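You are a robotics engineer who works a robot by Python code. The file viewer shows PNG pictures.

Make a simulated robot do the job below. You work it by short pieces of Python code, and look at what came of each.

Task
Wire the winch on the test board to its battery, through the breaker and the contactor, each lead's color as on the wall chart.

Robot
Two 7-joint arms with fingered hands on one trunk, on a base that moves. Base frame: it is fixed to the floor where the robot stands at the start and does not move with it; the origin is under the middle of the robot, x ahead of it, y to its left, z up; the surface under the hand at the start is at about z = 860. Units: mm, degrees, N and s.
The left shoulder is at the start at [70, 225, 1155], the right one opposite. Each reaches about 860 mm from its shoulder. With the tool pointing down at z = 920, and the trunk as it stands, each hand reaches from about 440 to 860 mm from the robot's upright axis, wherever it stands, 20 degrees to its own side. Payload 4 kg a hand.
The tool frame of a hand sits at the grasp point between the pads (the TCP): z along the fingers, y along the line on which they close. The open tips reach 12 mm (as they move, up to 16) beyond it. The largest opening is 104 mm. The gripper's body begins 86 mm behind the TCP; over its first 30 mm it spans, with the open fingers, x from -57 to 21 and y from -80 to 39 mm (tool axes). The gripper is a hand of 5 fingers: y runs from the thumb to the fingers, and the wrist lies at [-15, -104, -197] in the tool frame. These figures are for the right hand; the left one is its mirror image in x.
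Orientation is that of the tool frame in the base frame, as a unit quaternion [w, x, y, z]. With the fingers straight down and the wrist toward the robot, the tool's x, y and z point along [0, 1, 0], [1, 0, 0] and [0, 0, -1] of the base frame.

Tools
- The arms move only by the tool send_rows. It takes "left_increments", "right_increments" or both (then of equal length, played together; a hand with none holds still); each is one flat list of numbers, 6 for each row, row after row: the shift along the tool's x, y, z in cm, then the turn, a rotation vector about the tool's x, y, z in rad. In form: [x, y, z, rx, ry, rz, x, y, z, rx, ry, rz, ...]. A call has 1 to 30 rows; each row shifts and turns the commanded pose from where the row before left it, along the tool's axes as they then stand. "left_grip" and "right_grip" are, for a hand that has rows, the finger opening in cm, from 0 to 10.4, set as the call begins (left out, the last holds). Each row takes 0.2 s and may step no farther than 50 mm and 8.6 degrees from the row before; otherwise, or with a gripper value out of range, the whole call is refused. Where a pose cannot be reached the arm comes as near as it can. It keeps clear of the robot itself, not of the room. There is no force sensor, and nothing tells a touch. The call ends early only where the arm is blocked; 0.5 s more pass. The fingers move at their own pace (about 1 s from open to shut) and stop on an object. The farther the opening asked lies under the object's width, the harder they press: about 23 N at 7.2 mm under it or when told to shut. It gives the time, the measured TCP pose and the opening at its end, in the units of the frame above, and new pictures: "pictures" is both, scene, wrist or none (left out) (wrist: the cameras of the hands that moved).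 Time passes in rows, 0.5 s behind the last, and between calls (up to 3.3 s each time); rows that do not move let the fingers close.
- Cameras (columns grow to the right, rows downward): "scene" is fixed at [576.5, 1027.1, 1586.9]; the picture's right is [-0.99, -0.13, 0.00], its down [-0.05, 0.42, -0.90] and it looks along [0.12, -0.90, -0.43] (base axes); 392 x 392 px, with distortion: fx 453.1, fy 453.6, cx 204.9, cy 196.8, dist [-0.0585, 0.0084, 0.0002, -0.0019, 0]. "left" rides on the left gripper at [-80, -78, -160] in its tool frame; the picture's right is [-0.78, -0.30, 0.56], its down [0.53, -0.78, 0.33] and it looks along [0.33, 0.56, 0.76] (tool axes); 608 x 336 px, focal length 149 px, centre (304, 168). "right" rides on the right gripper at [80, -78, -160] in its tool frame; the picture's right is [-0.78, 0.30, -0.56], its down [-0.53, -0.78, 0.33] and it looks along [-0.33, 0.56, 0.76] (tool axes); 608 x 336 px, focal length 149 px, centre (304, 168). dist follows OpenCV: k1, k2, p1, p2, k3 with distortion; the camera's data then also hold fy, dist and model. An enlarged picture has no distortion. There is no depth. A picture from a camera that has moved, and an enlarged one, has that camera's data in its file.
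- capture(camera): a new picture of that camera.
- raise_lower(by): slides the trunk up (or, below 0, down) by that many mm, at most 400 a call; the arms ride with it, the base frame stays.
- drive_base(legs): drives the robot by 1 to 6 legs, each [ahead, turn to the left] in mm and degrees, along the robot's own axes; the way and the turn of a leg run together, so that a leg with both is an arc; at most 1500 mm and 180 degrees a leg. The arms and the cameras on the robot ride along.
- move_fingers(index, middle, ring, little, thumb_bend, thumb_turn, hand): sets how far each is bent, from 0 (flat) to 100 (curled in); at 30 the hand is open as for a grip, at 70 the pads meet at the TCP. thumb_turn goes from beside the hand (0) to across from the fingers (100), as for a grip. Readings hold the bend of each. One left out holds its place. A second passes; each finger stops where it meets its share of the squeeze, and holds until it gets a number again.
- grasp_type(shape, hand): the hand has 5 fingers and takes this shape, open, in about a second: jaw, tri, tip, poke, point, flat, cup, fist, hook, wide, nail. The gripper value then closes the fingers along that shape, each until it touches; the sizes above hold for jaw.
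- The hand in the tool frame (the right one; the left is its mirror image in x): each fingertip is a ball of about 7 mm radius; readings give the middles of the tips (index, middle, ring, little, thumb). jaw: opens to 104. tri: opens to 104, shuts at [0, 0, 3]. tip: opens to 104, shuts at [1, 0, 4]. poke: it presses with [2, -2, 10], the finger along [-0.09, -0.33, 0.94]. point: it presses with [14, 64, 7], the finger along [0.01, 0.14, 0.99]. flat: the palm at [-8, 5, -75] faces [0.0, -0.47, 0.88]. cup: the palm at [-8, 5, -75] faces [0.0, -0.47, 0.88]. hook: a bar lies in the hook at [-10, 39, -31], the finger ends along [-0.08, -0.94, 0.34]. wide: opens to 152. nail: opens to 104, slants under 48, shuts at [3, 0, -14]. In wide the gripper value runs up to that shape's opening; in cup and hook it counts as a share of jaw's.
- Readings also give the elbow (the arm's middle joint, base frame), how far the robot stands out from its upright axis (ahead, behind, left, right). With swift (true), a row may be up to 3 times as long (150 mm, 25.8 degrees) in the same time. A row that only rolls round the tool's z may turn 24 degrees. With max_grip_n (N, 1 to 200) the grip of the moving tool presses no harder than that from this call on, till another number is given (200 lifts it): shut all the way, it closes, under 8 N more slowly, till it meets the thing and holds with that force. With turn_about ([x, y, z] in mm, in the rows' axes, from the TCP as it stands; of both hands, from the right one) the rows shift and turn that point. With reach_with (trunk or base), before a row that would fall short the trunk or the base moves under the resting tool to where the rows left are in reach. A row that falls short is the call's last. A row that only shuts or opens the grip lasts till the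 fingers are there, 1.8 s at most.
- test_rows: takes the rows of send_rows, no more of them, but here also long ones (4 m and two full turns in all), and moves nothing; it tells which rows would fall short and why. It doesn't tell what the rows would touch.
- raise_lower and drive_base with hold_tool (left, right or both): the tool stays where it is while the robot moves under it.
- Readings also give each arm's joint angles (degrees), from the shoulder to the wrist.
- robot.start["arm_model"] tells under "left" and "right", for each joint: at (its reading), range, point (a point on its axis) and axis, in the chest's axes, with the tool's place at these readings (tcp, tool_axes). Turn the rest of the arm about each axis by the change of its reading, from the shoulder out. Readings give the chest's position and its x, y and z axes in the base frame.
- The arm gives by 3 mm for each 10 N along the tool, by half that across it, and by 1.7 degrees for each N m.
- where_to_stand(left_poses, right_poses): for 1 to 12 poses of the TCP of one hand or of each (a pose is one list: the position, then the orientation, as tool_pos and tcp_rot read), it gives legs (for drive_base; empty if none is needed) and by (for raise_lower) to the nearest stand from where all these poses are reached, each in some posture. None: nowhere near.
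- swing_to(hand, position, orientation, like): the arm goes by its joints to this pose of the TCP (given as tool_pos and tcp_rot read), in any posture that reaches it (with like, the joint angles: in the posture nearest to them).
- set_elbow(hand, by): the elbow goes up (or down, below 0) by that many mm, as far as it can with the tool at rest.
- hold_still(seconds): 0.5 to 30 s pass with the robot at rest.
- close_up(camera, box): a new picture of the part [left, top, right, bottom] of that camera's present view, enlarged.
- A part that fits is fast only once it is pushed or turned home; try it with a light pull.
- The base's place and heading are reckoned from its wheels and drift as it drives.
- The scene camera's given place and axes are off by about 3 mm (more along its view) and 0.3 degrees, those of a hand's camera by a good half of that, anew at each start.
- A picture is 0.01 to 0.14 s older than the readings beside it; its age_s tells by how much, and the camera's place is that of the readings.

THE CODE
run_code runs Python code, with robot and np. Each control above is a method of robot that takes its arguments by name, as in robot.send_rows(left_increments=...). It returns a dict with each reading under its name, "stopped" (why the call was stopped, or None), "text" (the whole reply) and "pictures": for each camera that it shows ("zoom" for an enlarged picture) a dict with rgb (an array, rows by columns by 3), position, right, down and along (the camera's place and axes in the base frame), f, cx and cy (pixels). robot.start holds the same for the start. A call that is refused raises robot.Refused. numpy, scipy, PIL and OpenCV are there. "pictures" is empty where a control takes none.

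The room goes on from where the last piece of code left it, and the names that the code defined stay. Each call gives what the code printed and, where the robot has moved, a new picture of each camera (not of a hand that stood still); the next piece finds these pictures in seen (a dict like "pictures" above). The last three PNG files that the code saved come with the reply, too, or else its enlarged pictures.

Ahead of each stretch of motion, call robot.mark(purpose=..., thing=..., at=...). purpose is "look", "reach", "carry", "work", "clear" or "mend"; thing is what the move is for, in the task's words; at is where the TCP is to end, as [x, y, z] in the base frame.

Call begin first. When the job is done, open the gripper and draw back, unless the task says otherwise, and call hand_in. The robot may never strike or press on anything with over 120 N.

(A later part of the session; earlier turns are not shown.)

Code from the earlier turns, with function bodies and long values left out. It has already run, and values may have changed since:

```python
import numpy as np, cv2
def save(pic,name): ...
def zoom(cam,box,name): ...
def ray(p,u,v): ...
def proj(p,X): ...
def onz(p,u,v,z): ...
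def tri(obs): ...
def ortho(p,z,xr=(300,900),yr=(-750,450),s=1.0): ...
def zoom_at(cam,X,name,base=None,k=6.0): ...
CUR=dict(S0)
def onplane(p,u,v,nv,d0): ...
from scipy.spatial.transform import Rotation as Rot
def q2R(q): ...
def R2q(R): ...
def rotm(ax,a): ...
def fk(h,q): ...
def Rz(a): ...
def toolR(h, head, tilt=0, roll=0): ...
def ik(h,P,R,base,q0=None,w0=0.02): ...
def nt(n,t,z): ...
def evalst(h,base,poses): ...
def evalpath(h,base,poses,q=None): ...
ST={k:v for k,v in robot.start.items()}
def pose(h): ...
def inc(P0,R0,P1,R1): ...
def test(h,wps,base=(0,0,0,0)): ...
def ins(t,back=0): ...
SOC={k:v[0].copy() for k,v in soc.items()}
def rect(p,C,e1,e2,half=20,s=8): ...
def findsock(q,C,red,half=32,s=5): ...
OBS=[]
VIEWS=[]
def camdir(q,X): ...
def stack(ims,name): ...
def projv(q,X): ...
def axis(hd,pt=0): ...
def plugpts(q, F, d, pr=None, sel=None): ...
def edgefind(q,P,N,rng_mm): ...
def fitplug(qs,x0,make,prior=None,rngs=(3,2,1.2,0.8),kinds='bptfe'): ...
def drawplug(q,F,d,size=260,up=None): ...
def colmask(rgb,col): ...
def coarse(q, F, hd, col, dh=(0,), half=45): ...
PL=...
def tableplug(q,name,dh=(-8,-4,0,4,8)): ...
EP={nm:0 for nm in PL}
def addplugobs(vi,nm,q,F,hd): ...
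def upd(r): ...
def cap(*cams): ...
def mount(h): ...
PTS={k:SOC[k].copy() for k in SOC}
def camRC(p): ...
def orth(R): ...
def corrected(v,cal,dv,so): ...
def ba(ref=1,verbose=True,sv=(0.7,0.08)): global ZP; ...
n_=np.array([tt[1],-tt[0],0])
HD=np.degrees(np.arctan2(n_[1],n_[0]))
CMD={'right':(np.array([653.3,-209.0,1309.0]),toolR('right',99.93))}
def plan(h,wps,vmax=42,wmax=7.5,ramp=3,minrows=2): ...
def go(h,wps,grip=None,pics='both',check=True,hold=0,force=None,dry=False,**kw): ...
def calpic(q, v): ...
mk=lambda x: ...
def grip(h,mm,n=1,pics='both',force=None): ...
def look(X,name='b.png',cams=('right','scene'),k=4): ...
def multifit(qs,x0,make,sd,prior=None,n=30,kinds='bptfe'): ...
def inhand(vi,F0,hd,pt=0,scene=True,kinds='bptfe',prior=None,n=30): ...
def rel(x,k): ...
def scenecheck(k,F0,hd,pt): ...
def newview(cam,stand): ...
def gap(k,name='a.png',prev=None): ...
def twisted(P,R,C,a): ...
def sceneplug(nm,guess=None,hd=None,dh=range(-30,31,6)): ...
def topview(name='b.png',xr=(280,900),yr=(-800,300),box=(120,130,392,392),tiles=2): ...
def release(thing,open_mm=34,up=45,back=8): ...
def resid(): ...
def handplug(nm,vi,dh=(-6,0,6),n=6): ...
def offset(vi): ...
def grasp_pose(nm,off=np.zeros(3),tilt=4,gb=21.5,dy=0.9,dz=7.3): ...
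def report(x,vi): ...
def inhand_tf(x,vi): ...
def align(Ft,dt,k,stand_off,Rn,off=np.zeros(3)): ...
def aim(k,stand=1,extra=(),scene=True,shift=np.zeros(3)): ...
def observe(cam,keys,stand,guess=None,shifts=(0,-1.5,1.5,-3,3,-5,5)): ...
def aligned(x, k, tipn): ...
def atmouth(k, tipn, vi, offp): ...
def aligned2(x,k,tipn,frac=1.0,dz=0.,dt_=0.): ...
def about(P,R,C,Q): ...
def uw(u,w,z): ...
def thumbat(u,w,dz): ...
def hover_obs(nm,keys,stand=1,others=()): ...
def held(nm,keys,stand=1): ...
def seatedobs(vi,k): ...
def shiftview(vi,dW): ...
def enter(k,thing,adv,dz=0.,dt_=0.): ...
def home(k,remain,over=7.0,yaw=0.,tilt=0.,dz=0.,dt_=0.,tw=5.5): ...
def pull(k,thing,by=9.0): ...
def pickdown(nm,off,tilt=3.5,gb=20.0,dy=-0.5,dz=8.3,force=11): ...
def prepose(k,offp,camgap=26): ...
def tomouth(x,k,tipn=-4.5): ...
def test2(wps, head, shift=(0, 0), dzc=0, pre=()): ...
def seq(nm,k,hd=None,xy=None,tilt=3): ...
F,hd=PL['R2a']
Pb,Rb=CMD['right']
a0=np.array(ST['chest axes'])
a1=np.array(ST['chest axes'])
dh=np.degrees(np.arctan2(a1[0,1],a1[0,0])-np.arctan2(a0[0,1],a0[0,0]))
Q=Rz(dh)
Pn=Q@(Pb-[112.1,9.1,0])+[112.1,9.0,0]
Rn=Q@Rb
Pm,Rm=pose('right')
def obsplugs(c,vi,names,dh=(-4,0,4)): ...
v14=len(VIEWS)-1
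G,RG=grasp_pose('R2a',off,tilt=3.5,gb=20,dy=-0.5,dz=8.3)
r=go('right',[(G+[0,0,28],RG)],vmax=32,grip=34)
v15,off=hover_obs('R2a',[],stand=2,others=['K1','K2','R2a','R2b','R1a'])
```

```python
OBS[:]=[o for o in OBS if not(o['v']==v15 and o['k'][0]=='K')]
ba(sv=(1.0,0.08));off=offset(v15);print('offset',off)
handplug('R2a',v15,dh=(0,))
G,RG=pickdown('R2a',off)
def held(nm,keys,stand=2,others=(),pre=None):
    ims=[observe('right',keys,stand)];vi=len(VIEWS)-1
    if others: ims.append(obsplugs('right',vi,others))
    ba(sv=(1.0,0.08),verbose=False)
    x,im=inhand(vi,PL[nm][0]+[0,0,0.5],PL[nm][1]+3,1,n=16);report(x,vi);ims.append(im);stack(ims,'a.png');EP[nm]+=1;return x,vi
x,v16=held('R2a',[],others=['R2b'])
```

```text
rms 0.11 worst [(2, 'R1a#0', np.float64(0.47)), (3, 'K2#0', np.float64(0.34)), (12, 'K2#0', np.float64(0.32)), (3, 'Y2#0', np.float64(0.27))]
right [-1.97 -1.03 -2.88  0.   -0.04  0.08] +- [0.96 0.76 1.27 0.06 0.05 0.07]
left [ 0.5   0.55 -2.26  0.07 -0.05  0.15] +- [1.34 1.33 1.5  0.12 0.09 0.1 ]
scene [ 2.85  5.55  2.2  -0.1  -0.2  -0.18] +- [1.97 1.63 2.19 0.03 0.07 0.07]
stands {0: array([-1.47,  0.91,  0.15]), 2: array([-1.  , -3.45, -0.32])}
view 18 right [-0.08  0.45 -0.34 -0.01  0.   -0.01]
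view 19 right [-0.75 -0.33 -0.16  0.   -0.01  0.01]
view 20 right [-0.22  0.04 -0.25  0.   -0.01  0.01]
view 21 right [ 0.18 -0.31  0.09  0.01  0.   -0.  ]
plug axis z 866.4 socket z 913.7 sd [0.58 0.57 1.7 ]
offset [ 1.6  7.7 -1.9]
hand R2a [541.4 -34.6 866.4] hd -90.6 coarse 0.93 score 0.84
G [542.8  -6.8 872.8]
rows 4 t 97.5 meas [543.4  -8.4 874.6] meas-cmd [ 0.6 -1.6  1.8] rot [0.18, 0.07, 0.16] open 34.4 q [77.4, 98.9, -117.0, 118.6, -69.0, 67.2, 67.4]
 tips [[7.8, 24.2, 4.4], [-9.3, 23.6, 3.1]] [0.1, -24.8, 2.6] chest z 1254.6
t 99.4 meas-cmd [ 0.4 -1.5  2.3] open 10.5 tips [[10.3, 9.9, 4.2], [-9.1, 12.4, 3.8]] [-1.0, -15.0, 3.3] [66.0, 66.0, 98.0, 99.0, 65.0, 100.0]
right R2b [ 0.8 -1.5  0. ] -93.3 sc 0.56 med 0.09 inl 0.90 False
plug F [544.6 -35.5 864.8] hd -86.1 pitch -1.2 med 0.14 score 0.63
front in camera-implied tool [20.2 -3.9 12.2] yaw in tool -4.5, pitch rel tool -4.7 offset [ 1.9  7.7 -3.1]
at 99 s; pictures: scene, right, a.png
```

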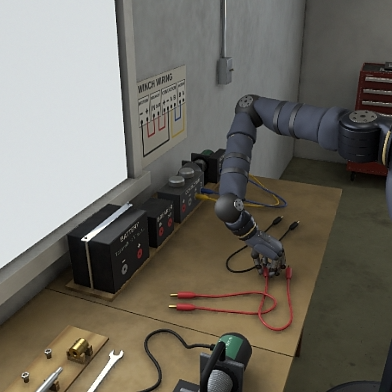

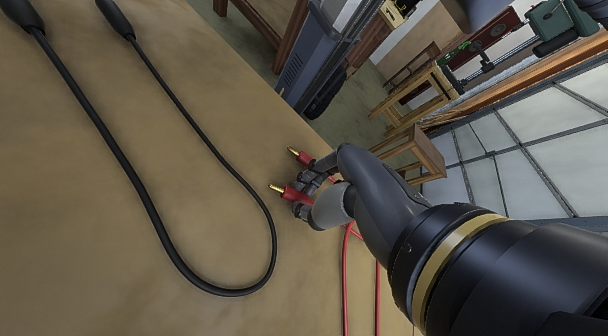

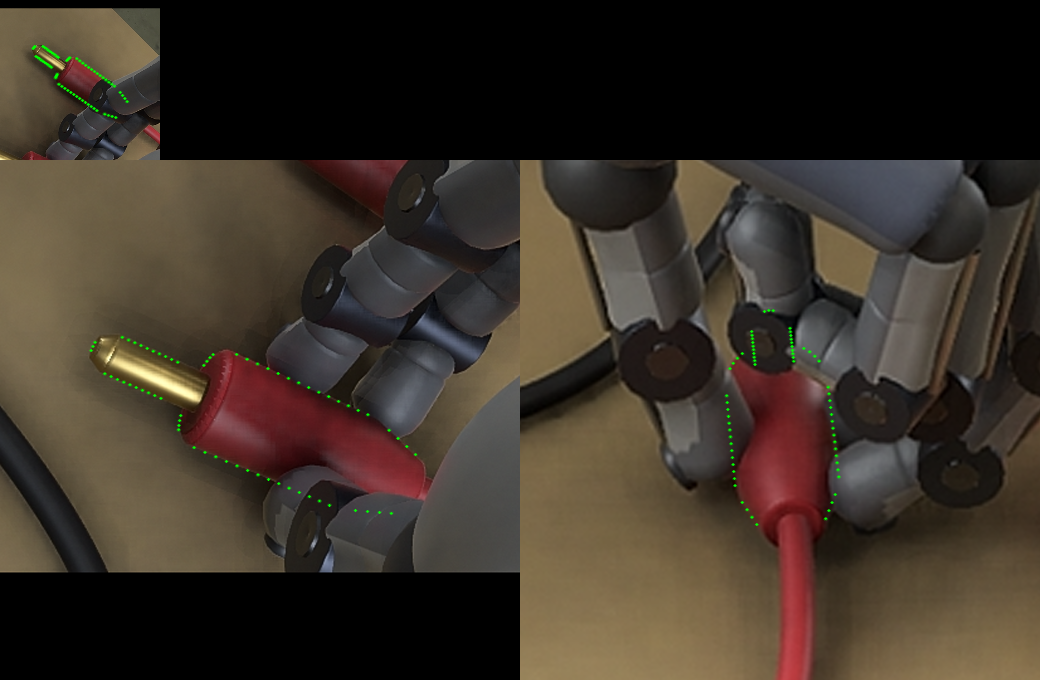

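```python
Ft=np.array([20.8,-4.3,9.5]);dt=np.array([1,-0.09,0.05]);dt/=np.linalg.norm(dt)
pre,RI,so=prepose('out',[0,6.5,-2.2])
P,R=CMD['right']
W=[(P+[3,-22,38],toolR('right',-88,3.5)),(np.array([625,-115,925.]),toolR('right',-55,3)),(pre,RI)]
robot.mark(purpose='carry',thing='red lead to breaker OUT',at=[float(a) for a in pre+(so+20)*n_])
r=go('right',W,vmax=28,wmax=7);resid()
x,v17=aim('out',stand=2,extra=['in','c+','c-']);topview()
```

```text
standoff 63 [ 739.  -143.1  920. ]
rows 15 t 102.8 meas [ 739.5 -142.8  920.6] meas-cmd [0.5 0.3 0.6] rot [0.13, -0.06, 0.1] open 11.3 q [74.4, 105.6, -103.5, 103.1, -102.3, 97.0, -9.6]
 tips [[7.9, 9.6, 4.0], [-9.1, 12.4, 3.8]] [-0.6, -14.9, 3.3] chest z 1252.0
resid tool [0.5 0.3 0.6] cam [-1.4  0.2  0.7]
right out sh 0.0 off(t,z)=1.3 0.4 sc 0.92 r 13.49 res 0.10 OK
right in sh 0.0 off(t,z)=1.0 -0.4 sc 0.92 r 13.55 res 0.13 OK
right c+ sh 0.0 off(t,z)=3.2 2.2 sc 0.89 r 13.34 res 0.12 OK
right c- sh 0.0 off(t,z)=4.9 3.1 sc 0.83 r 13.09 res 0.20 OK
plug F [ 760.8 -152.7  911.7] hd -16.5 pitch -1.6 med 0.10 score 0.68
front in camera-implied tool [20.3 -4.7 11.6] yaw in tool -2.7, pitch rel tool -4.4 offset [-0.6  7.2 -2.3]
tip rel socket n,t,z: -62.9 -0.9 -2.6   yaw -2.4 pitch -1.6
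at 103 s; pictures: scene, right, a.png, b.png
```

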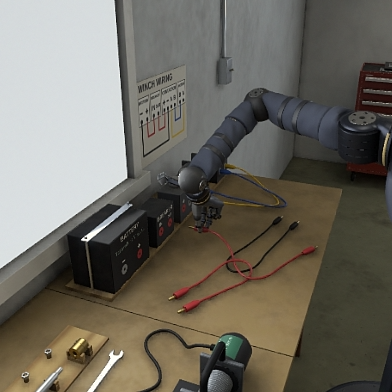

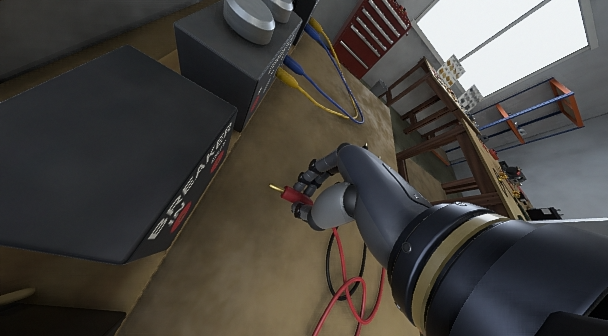

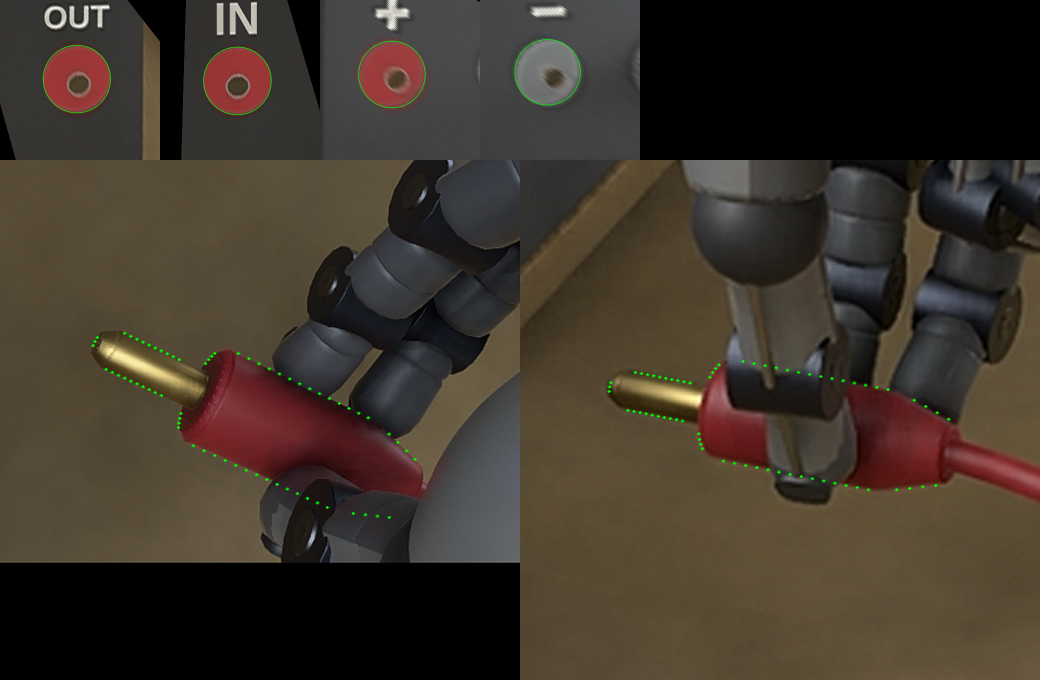

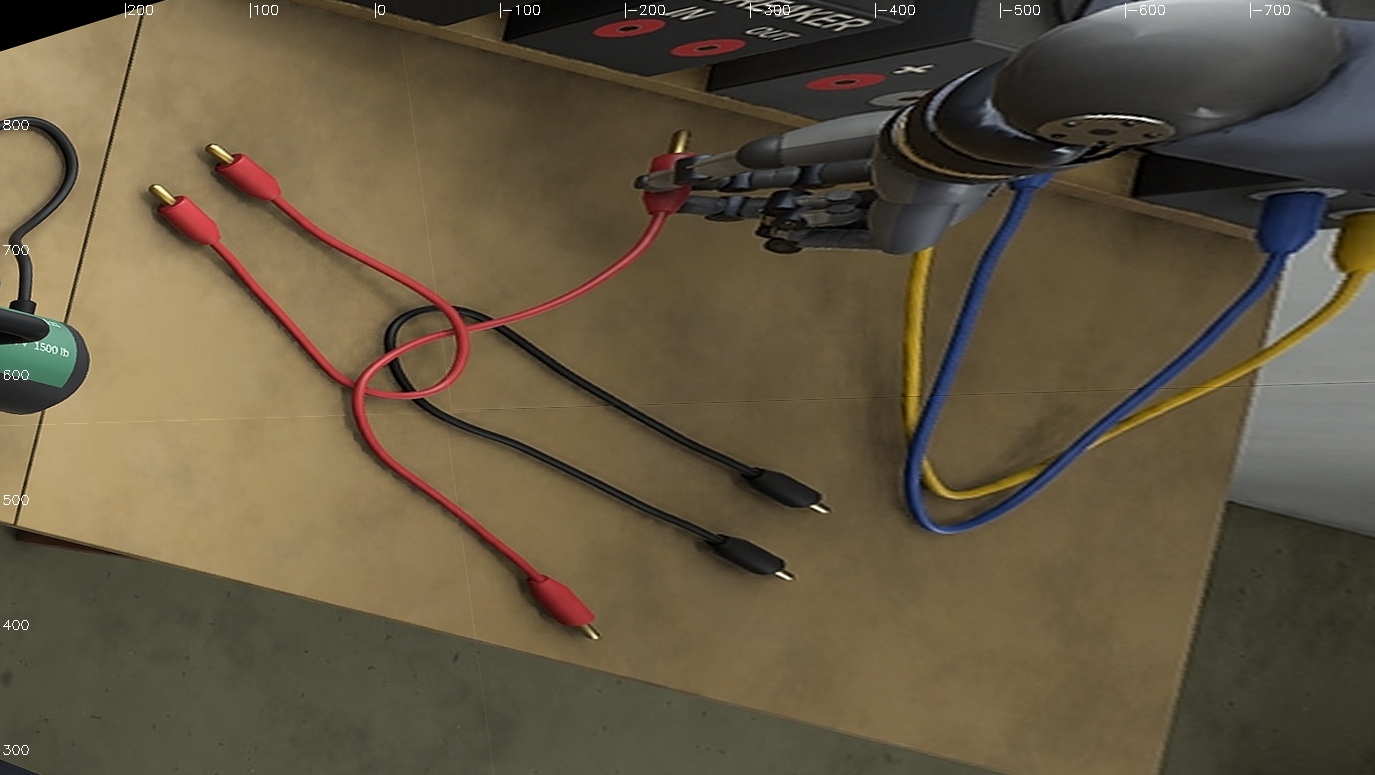

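```python
Ft,dt=inhand_tf(x,v17)
def mouth_enter(k,thing):
    y,im=tomouth(x,k)
    acr=y[1]+20*np.sin(np.radians(y[2]));print('across',acr)
    if abs(acr)<1.4 and abs(y[2])<2.5:
        g0=enter(k,thing,10.5-y[0],dz=-0.8*acr);stack([im,g0],'a.png');return g0
    stack([im],'a.png')
g0=mouth_enter('out','press red plug into breaker OUT');topview()
```

```text
rows 5 t 104.3 meas [ 795.  -158.6  921.5] meas-cmd [-0.  -0.5  0.1] rot [-0.15, 0.05, 0.32] open 11.3 q [72.8, 102.5, -101.4, 92.1, -104.8, 94.9, -19.1]
 tips [[7.9, 9.6, 4.0], [-9.1, 12.4, 3.8]] [-0.6, -14.9, 3.3] chest z 1252.0
resid tool [-0.  -0.5  0.1] cam [-1.6  0.7  1.3]
scene: shift along n 0.5, across 1.3 (dir [-0.52, 0.85]), pitch 0.0 score 0.74 | tip rel socket n -4.0 across 1.3
across 1.3034070446333372
rows 3 t 105.2 meas [ 804.  -160.8  920. ] meas-cmd [-0.7 -0.3 -0.4] rot [-0.15, 0.05, 0.32] open 11.3 q [72.6, 101.5, -101.4, 89.5, -104.6, 94.3, -20.6]
 tips [[7.9, 9.6, 4.0], [-9.1, 12.4, 3.8]] [-1.0, -14.5, 3.3] chest z 1252.0
at 105 s; pictures: scene, right, a.png, b.png
```

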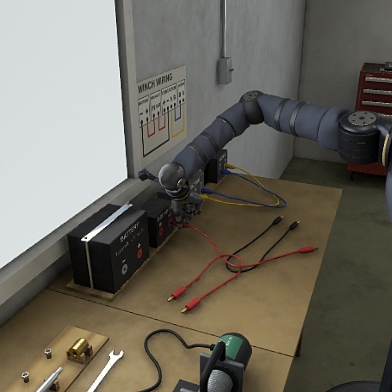

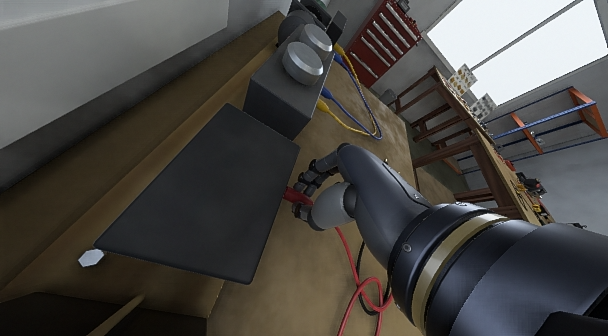

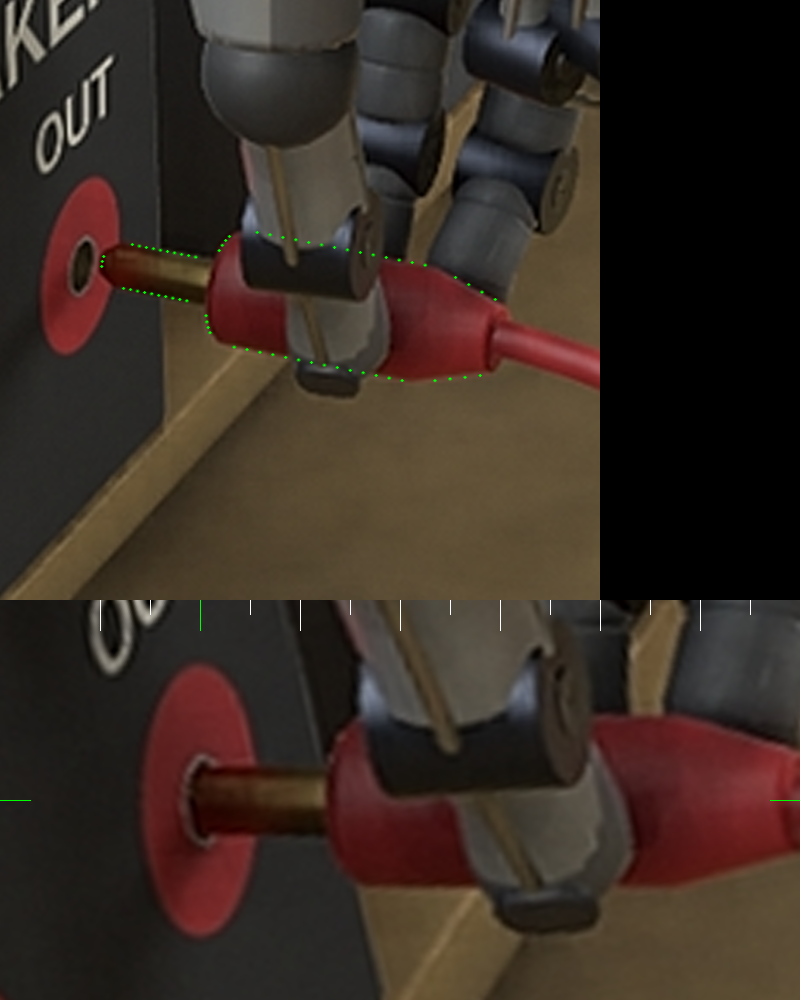

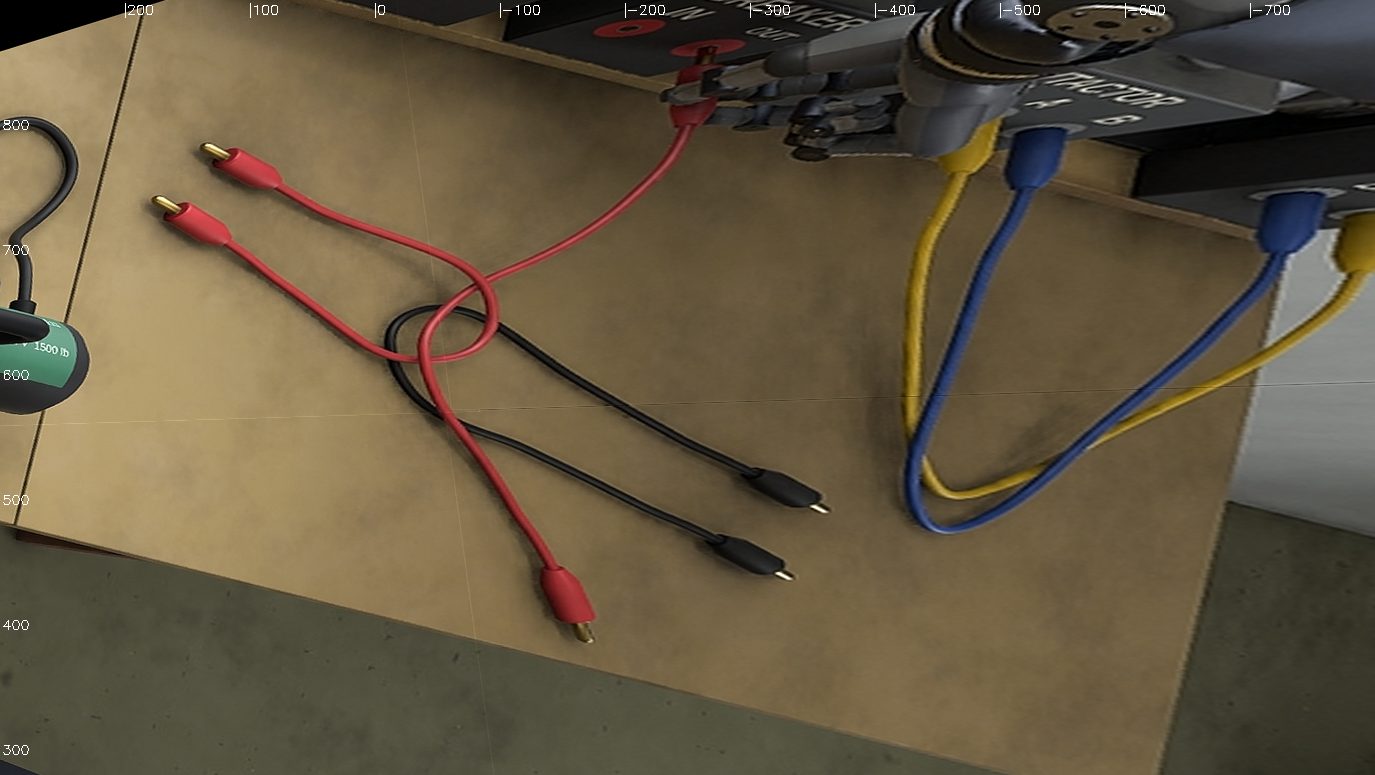

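```python
g1=home('out',15.7,over=7,dz=-0.3);stack([g0,g1],'a.png')
```

```text
rows 8 t 107.2 meas [ 821.7 -166.2  921.7] meas-cmd [-5.1 -0.1  1.6] rot [-0.09, 0.39, -0.02] open 7.7 q [71.6, 99.6, -100.5, 83.9, -103.9, 93.5, -24.2]
 tips [[8.9, 8.5, 3.2], [-10.6, 9.5, 3.1]] [-3.5, -13.6, 2.1] chest z 1252.0
at 107 s; pictures: scene, right, a.png
```

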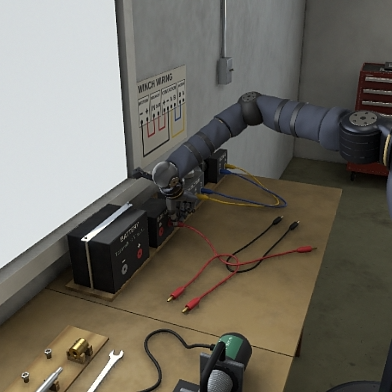

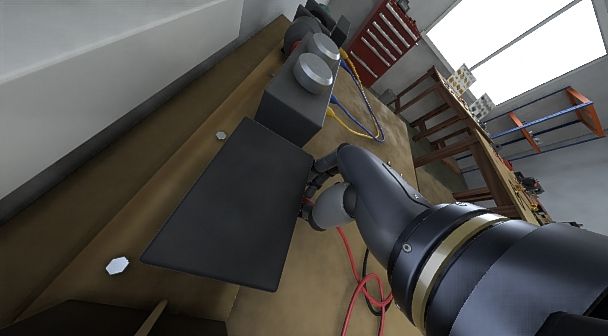

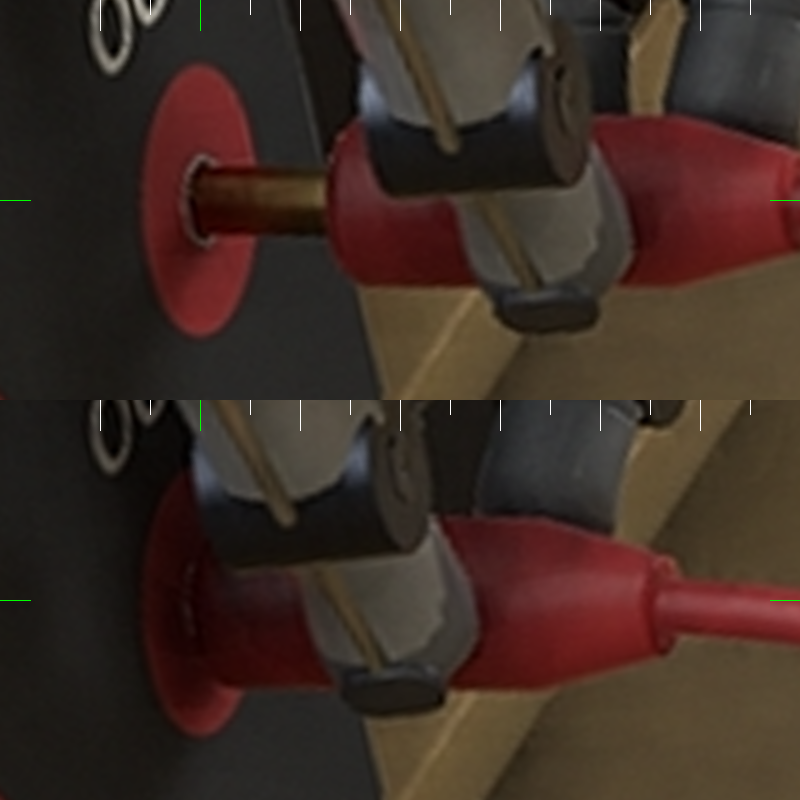

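```python
def more(k,by=3.5,tw=4.5,dz=0.):
    P,R=CMD['right'];Cx=SOC[k]+(P-SOC[k])@n_*n_+OFFK
    go('right',[twisted(P+0.6*by*n_+[0,0,dz],R,Cx,tw),(P+by*n_+[0,0,dz],R)],vmax=2.5,wmax=3.2,ramp=1);return gap(k)
OFFK=offset(v17)*0+np.array([-0.6,7.2,-3.0])
g2=more('out');stack([g1,g2],'a.png')
```

```text
rows 4 t 108.5 meas [ 824.3 -166.6  923.6] meas-cmd [-5.9  0.3  3.5] rot [0.01, 0.37, 0.44] open 7.8 q [71.2, 99.5, -99.9, 83.4, -103.9, 93.2, -25.0]
 tips [[7.2, 6.6, 2.4], [-8.7, 8.6, 1.6]] [-1.9, -13.8, 1.8] chest z 1251.9
at 108 s; pictures: scene, a.png
```

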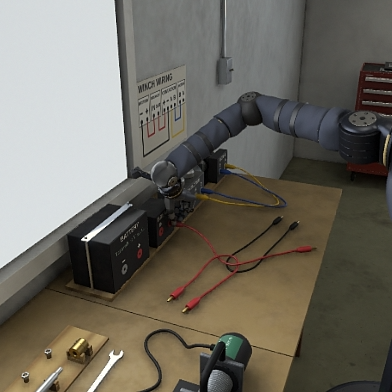

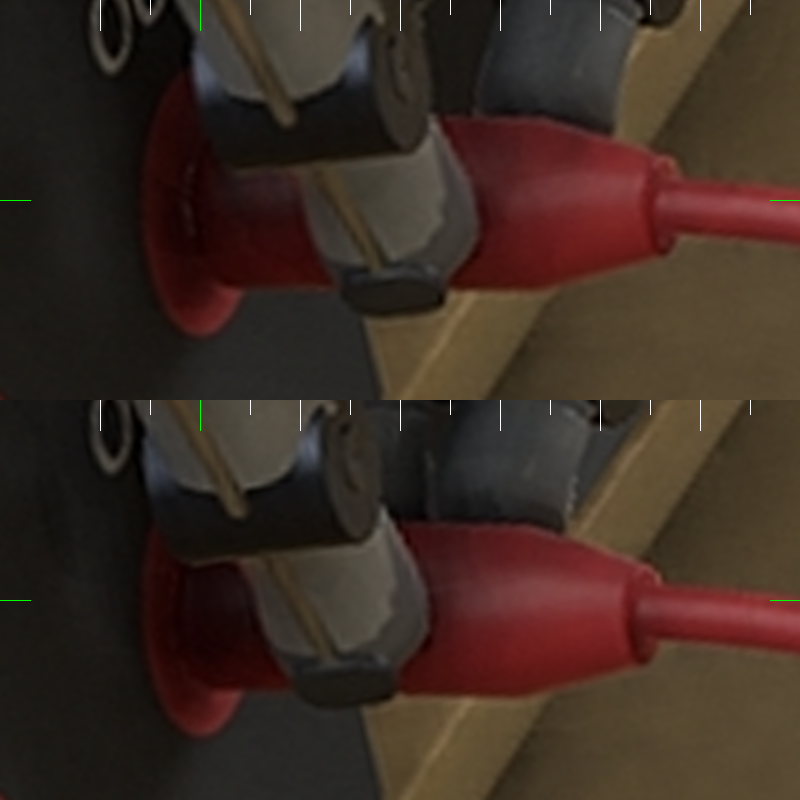

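```python
g3=pull('out','light pull on red plug in breaker OUT',by=9);topview()
im=sceneplug('R2b',[402,-160],-158,dh=range(-18,19,6));stack([g2,g3,im],'a.png')
```

```text
rows 3 t 109.4 meas [ 822.6 -166.2  924.1] meas-cmd [ 1.2 -1.5  4. ] rot [-0.01, -0.55, 0.45] open 8.0 q [71.0, 100.3, -99.6, 85.2, -104.5, 93.2, -23.7]
 tips [[2.9, 7.2, 2.8], [-8.9, 9.0, 2.9]] [-1.5, -13.8, 2.5] chest z 1252.5
R2b [ 414.4 -158.1  866.4] hd -152.4 coarse 0.84 score 0.44
at 109 s; pictures: scene, b.png, a.png
```

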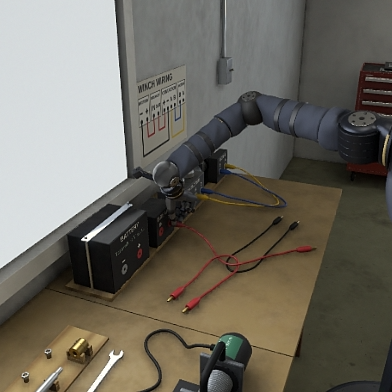

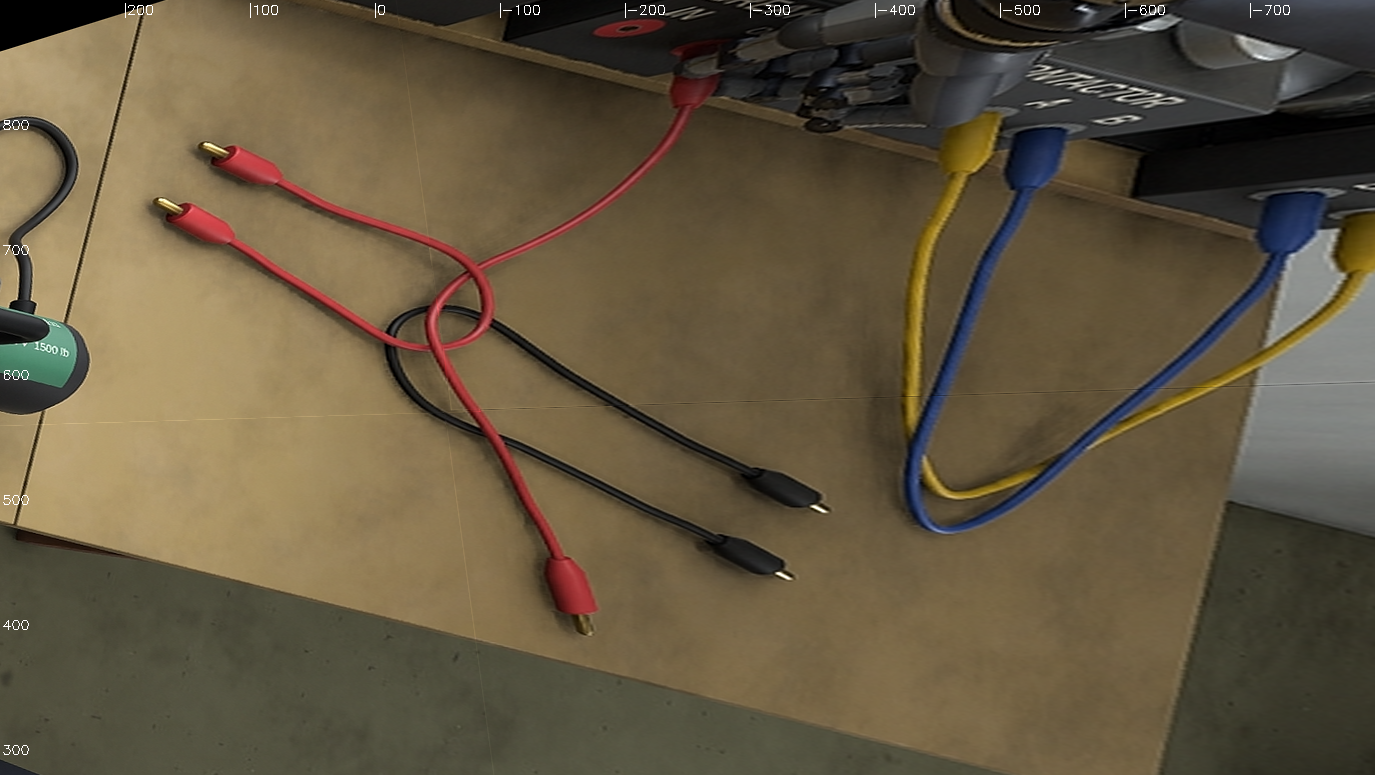

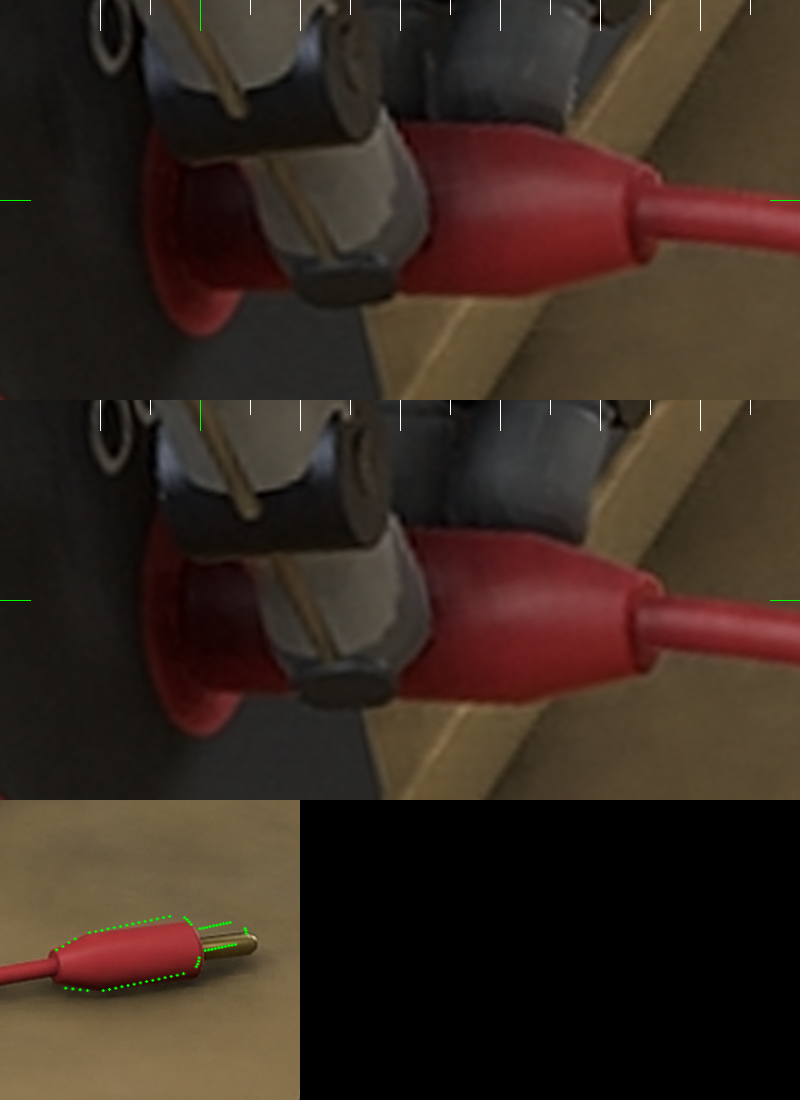

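```python
def sceneplug(nm,guess=None,hd=None,dh=range(-30,31,6),n=24):
    if guess is not None: PL[nm]=(np.array([guess[0],guess[1],ZP]),hd)
    F,hd=PL[nm];F=np.array([F[0],F[1],ZP])
    q=calpic(zoom_at('scene',F-15*axis(hd),'sp'),VIEWS[2])
    sc,F,hd=coarse(q,F,hd,nm[0],dh,half=60)
    x,med,s=multifit([q],[F[0],F[1],hd],lambda x:(np.array([x[0],x[1],ZP]),axis(x[2])),[2,3,6],n=n)
    PL[nm]=(np.array([x[0],x[1],ZP]),x[2]);print(nm,PL[nm][0],'hd %.1f coarse %.2f score %.2f'%(x[2],sc,s));return drawplug(q,PL[nm][0],axis(x[2]),300)
stack([sceneplug('R2b',[412,-156],-163,dh=(0,))],'a.png')
def testc(wps):
    P0,R0=CMD['right'];rows=[]
    for P,R in wps: rows+=inc(P0,R0,P,R);P0,R0=np.array(P,float),R
    return robot.test_rows(right_increments=[float(a) for a in rows])['text'].split('\n')[0][:260]
off=np.array([2,6,-2.5]);G,RG=grasp_pose('R2b',off,tilt=3.5,gb=20.5,dy=-0.5,dz=7.6);hd=PL['R2b'][1]
P,R=CMD['right'];Pr=P+[0,0,45]-10*n_
W=[(0.5*(Pr+G)+[0,0,70],toolR('right',0.5*(hd+HD),3)),(G+[0,0,28],RG)]
pre=SOC['c+']-103*n_+[0,6,7]
W2=[(G,RG),(G+[10,0,45],RG),(0.5*(G+pre)+[0,-40,60],toolR('right',0.5*(hd+HD),3)),(pre,toolR('right',HD-5,3)),(pre+92*n_,toolR('right',HD-5,3))]
print(testc([(Pr,R)]+W+W2))
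```

```text
R2b [ 413.  -154.3  866.4] hd -160.5 coarse 0.80 score 0.75
every row is in reach
at 109 s; pictures: scene, a.png
```

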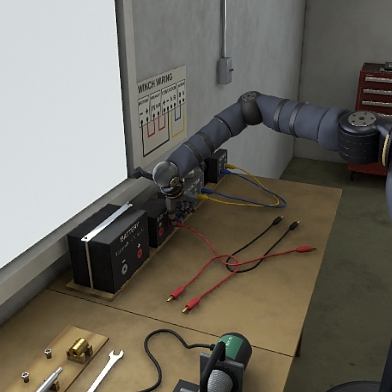

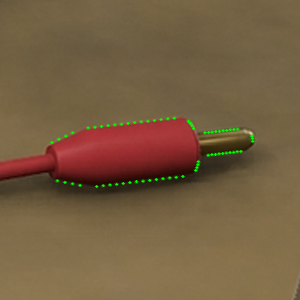

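```python
release('red plug in breaker OUT',open_mm=34,back=10)
robot.mark(purpose='reach',thing="first red lead's second plug",at=[float(a) for a in G])
r=go('right',W,vmax=42,wmax=8.2);resid()
stack([gap('out')],'b.png')
def hover2(nm,stand=2):
    # place the hand camera by the plug itself, which the scene camera has fixed in the map
    observe('right',[],stand);vi=len(VIEWS)-1
    ims=[sceneplug(nm,dh=(0,),n=10)];Fs,hs=PL[nm]
    ims.append(handplug(nm,vi,dh=(-6,0,6),n=8));Fh,hh=PL[nm]
    print('hand - scene',Fh-Fs,hh-hs);stack([np.hstack(ims)],'a.png');off=offset(vi);print('offset',off);return vi,off
v18,off=hover2('R2b')
```

```text
released t 111.7 open 36.0 [-0.6 -0.9 -0.6]
rows 21 t 116.4 meas [ 433.  -140.9  899.1] meas-cmd [-1.2  0.1 -0.4] rot [-0.24, 0.18, 0.23] open 36.0 q [59.7, 143.9, -135.2, 133.0, -42.6, 30.2, 57.4]
 tips [[8.8, 23.4, 3.6], [-8.7, 23.5, 3.8]] [-0.5, -25.3, 3.3] chest z 1254.5
resid tool [-1.2  0.1 -0.4] cam [-1.6  0.8  0. ]
R2b [ 412.7 -153.8  866.4] hd -161.2 coarse 0.65 score 0.66
hand R2b [ 412.7 -153.7  866.4] hd -160.1 coarse 0.88 score 0.83
hand - scene [0.  0.2 0. ] 1.1496414761572566
offset [ 6.1  1.9 -1.7]
at 116 s; pictures: scene, right, b.png, a.png
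```

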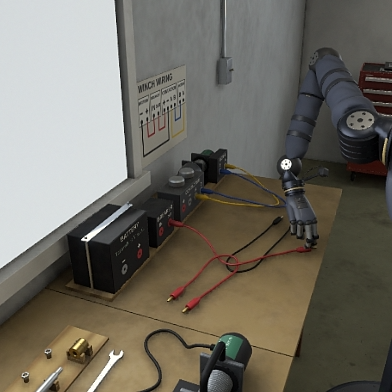

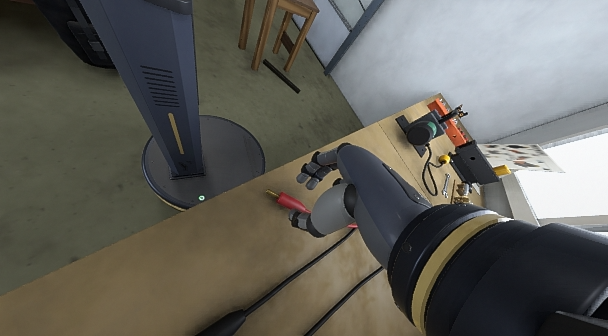

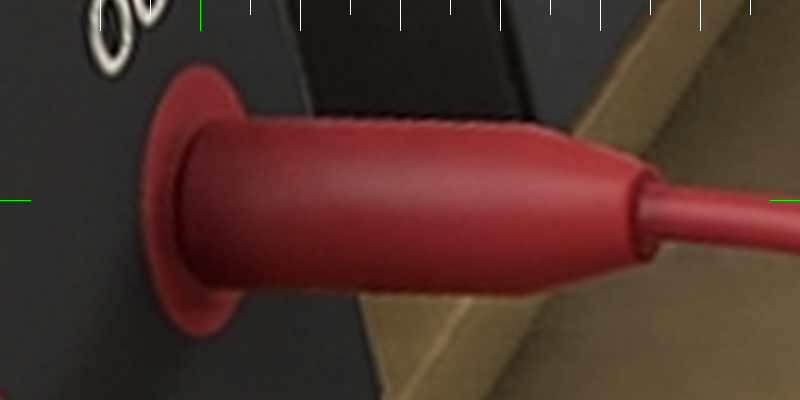

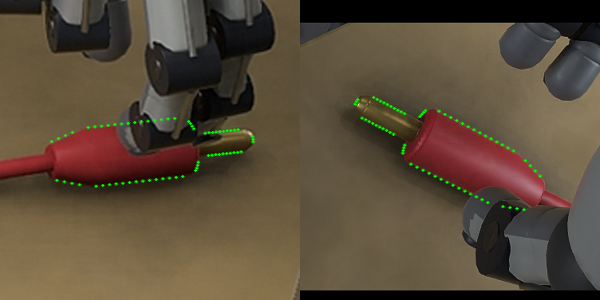

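```python
G,RG=pickdown('R2b',off,gb=20.5,dz=7.2)
def held2(nm,stand=2):
    observe('right',[],stand);vi=len(VIEWS)-1
    x,im=inhand(vi,PL[nm][0]+[0,0,0.5],PL[nm][1]+3,1,n=16,prior=lambda x:np.array([(x[2]-ZP-0.5)/1.0*0.5]));report(x,vi);stack([im],'a.png');EP[nm]+=1;return x,vi
x,v19=held2('R2b')
```

```text
G [ 438.  -144.3  871.9]
rows 4 t 117.6 meas [ 438.1 -146.4  873.2] meas-cmd [ 0.1 -2.1  1.3] rot [-0.09, 0.09, 0.33] open 36.0 q [60.6, 137.9, -139.0, 129.2, -36.0, 26.8, 50.3]
 tips [[8.8, 23.4, 3.6], [-8.7, 23.5, 3.8]] [-0.5, -25.3, 3.3] chest z 1252.3
t 119.5 meas-cmd [-1.5 -3.2  1.3] open 12.7 tips [[9.0, 8.5, 4.8], [-9.1, 10.9, 3.6]] [-0.1, -18.1, 2.4] [67.0, 67.0, 95.0, 96.0, 62.0, 100.0]
plug F [ 416.3 -156.5  868.5] hd -151.6 pitch -3.8 med 0.20 score 0.47
front in camera-implied tool [17.4 -1.3  7. ] yaw in tool -8.5, pitch rel tool -7.3 offset [ 5.4  4.9 -2.5]
at 120 s; pictures: scene, right, a.png
```

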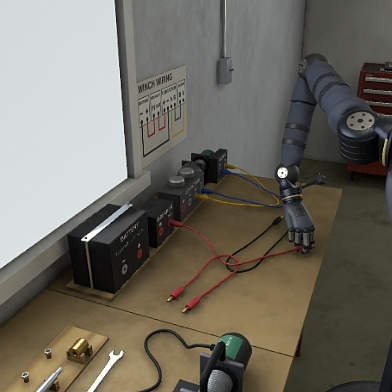

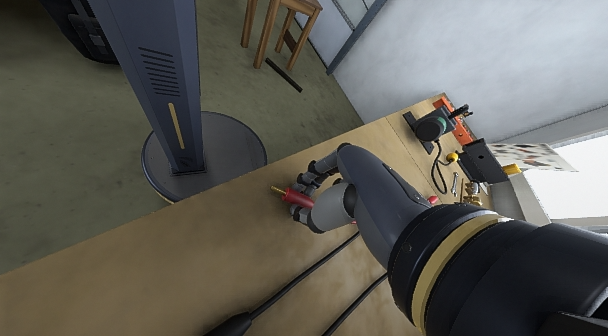

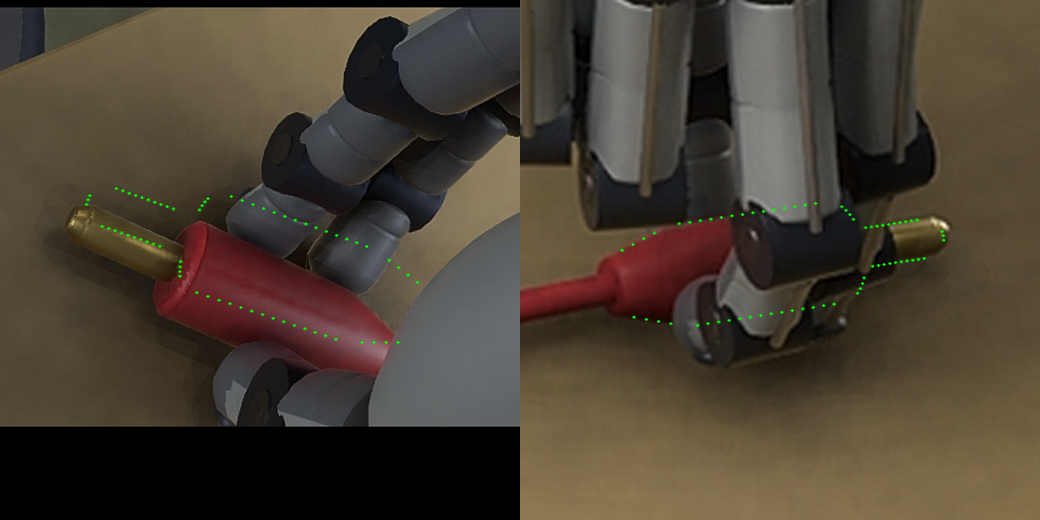

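```python
def inhand1(vi,z0=None,n=24):
    P,R=CMD['right'];Pci=P-offset(vi);tp=np.array(ST['right_fingertips']);yc=0.5*(0.5*(tp[0,1]+tp[1,1])+tp[4,1])
    F0=Pci+R@[20.5,yc-3,9];d=R@[1,-0.1,0.05];z0=F0[2] if z0 is None else z0
    q=calpic(zoom_at('right',F0,'ih_r'),VIEWS[vi])
    x,med,sc=multifit([q],[F0[0],F0[1],z0,np.degrees(np.arctan2(d[1],d[0])),0.5],lambda x:(x[:3],axis(x[3],x[4])),[2,2,.3,3,1],lambda x:np.array([(x[2]-z0)*0.6,(x[4]-0.5)*0.15]),n)
    print('plug',x,'score %.2f'%sc);report(x,vi);return x,drawplug(q,x[:3],axis(x[3],x[4]),520)
x,im=inhand1(v19,ZP+0.5);stack([im],'a.png')
```

```text
plug [ 417.3 -162.1  866.9 -153.3    5. ] score 0.77
front in camera-implied tool [18.3 -6.9  8.6] yaw in tool -6.8, pitch rel tool 1.5 offset [ 5.4  4.9 -2.5]
at 120 s; pictures: a.png
```

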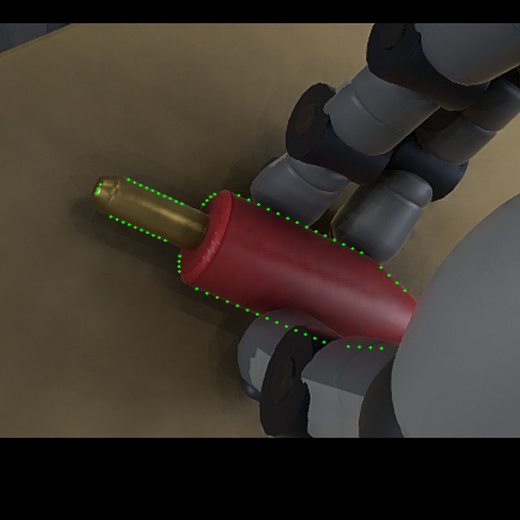

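```python
Ft,dt=inhand_tf(x,v19);Ft[2]=9.0;Ft[1]=-6.5;dt=np.array([1,-0.115,0.0]);dt/=np.linalg.norm(dt)
pre,RI,so=prepose('c+',[-0.3,7,-2.3])
P,R=CMD['right']
W=[(P+[8,-10,42],toolR('right',-155,3.5)),(np.array([505,-225,955.]),toolR('right',-112,3)),(np.array([615,-262,950.]),toolR('right',-62,2)),(pre,RI)]
robot.mark(purpose='carry',thing='red lead to contactor +',at=[float(a) for a in pre+(so+20)*n_])
r=go('right',W,vmax=32,wmax=8.2);resid()
x,v20=aim('c+',stand=2,extra=['c-']);topview()
```

```text
standoff 76 [ 703.2 -244.3  920.5]
rows 21 t 124.1 meas [ 703.2 -244.8  921.3] meas-cmd [-0.  -0.5  0.8] rot [0.1, 0.2, 0.12] open 11.1 q [25.4, 116.8, -84.6, 105.0, -88.1, 67.1, -17.8]
 tips [[8.0, 8.4, 4.6], [-7.4, 9.0, 2.6]] [-0.5, -16.1, 3.1] chest z 1255.9
resid tool [-0.  -0.5  0.8] cam [ 0.7 -1.5  0.3]
right c+ sh 0.0 off(t,z)=2.8 7.0 sc 0.91 r 12.88 res 0.18 OK
right c- sh 1.5 off(t,z)=-0.9 -1.7 sc 0.85 r 13.46 res 0.22 OK
plug F [ 721.9 -254.3  914. ] hd -19.8 pitch -2.8 med 0.12 score 0.68
front in camera-implied tool [17.2 -4.6  8.4] yaw in tool -0.9, pitch rel tool -2.8 offset [-0.9  8.2 -1.9]
tip rel socket n,t,z: -76.1 -4.8 -0.6   yaw -5.7 pitch -2.8
at 124 s; pictures: scene, right, a.png, b.png
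```

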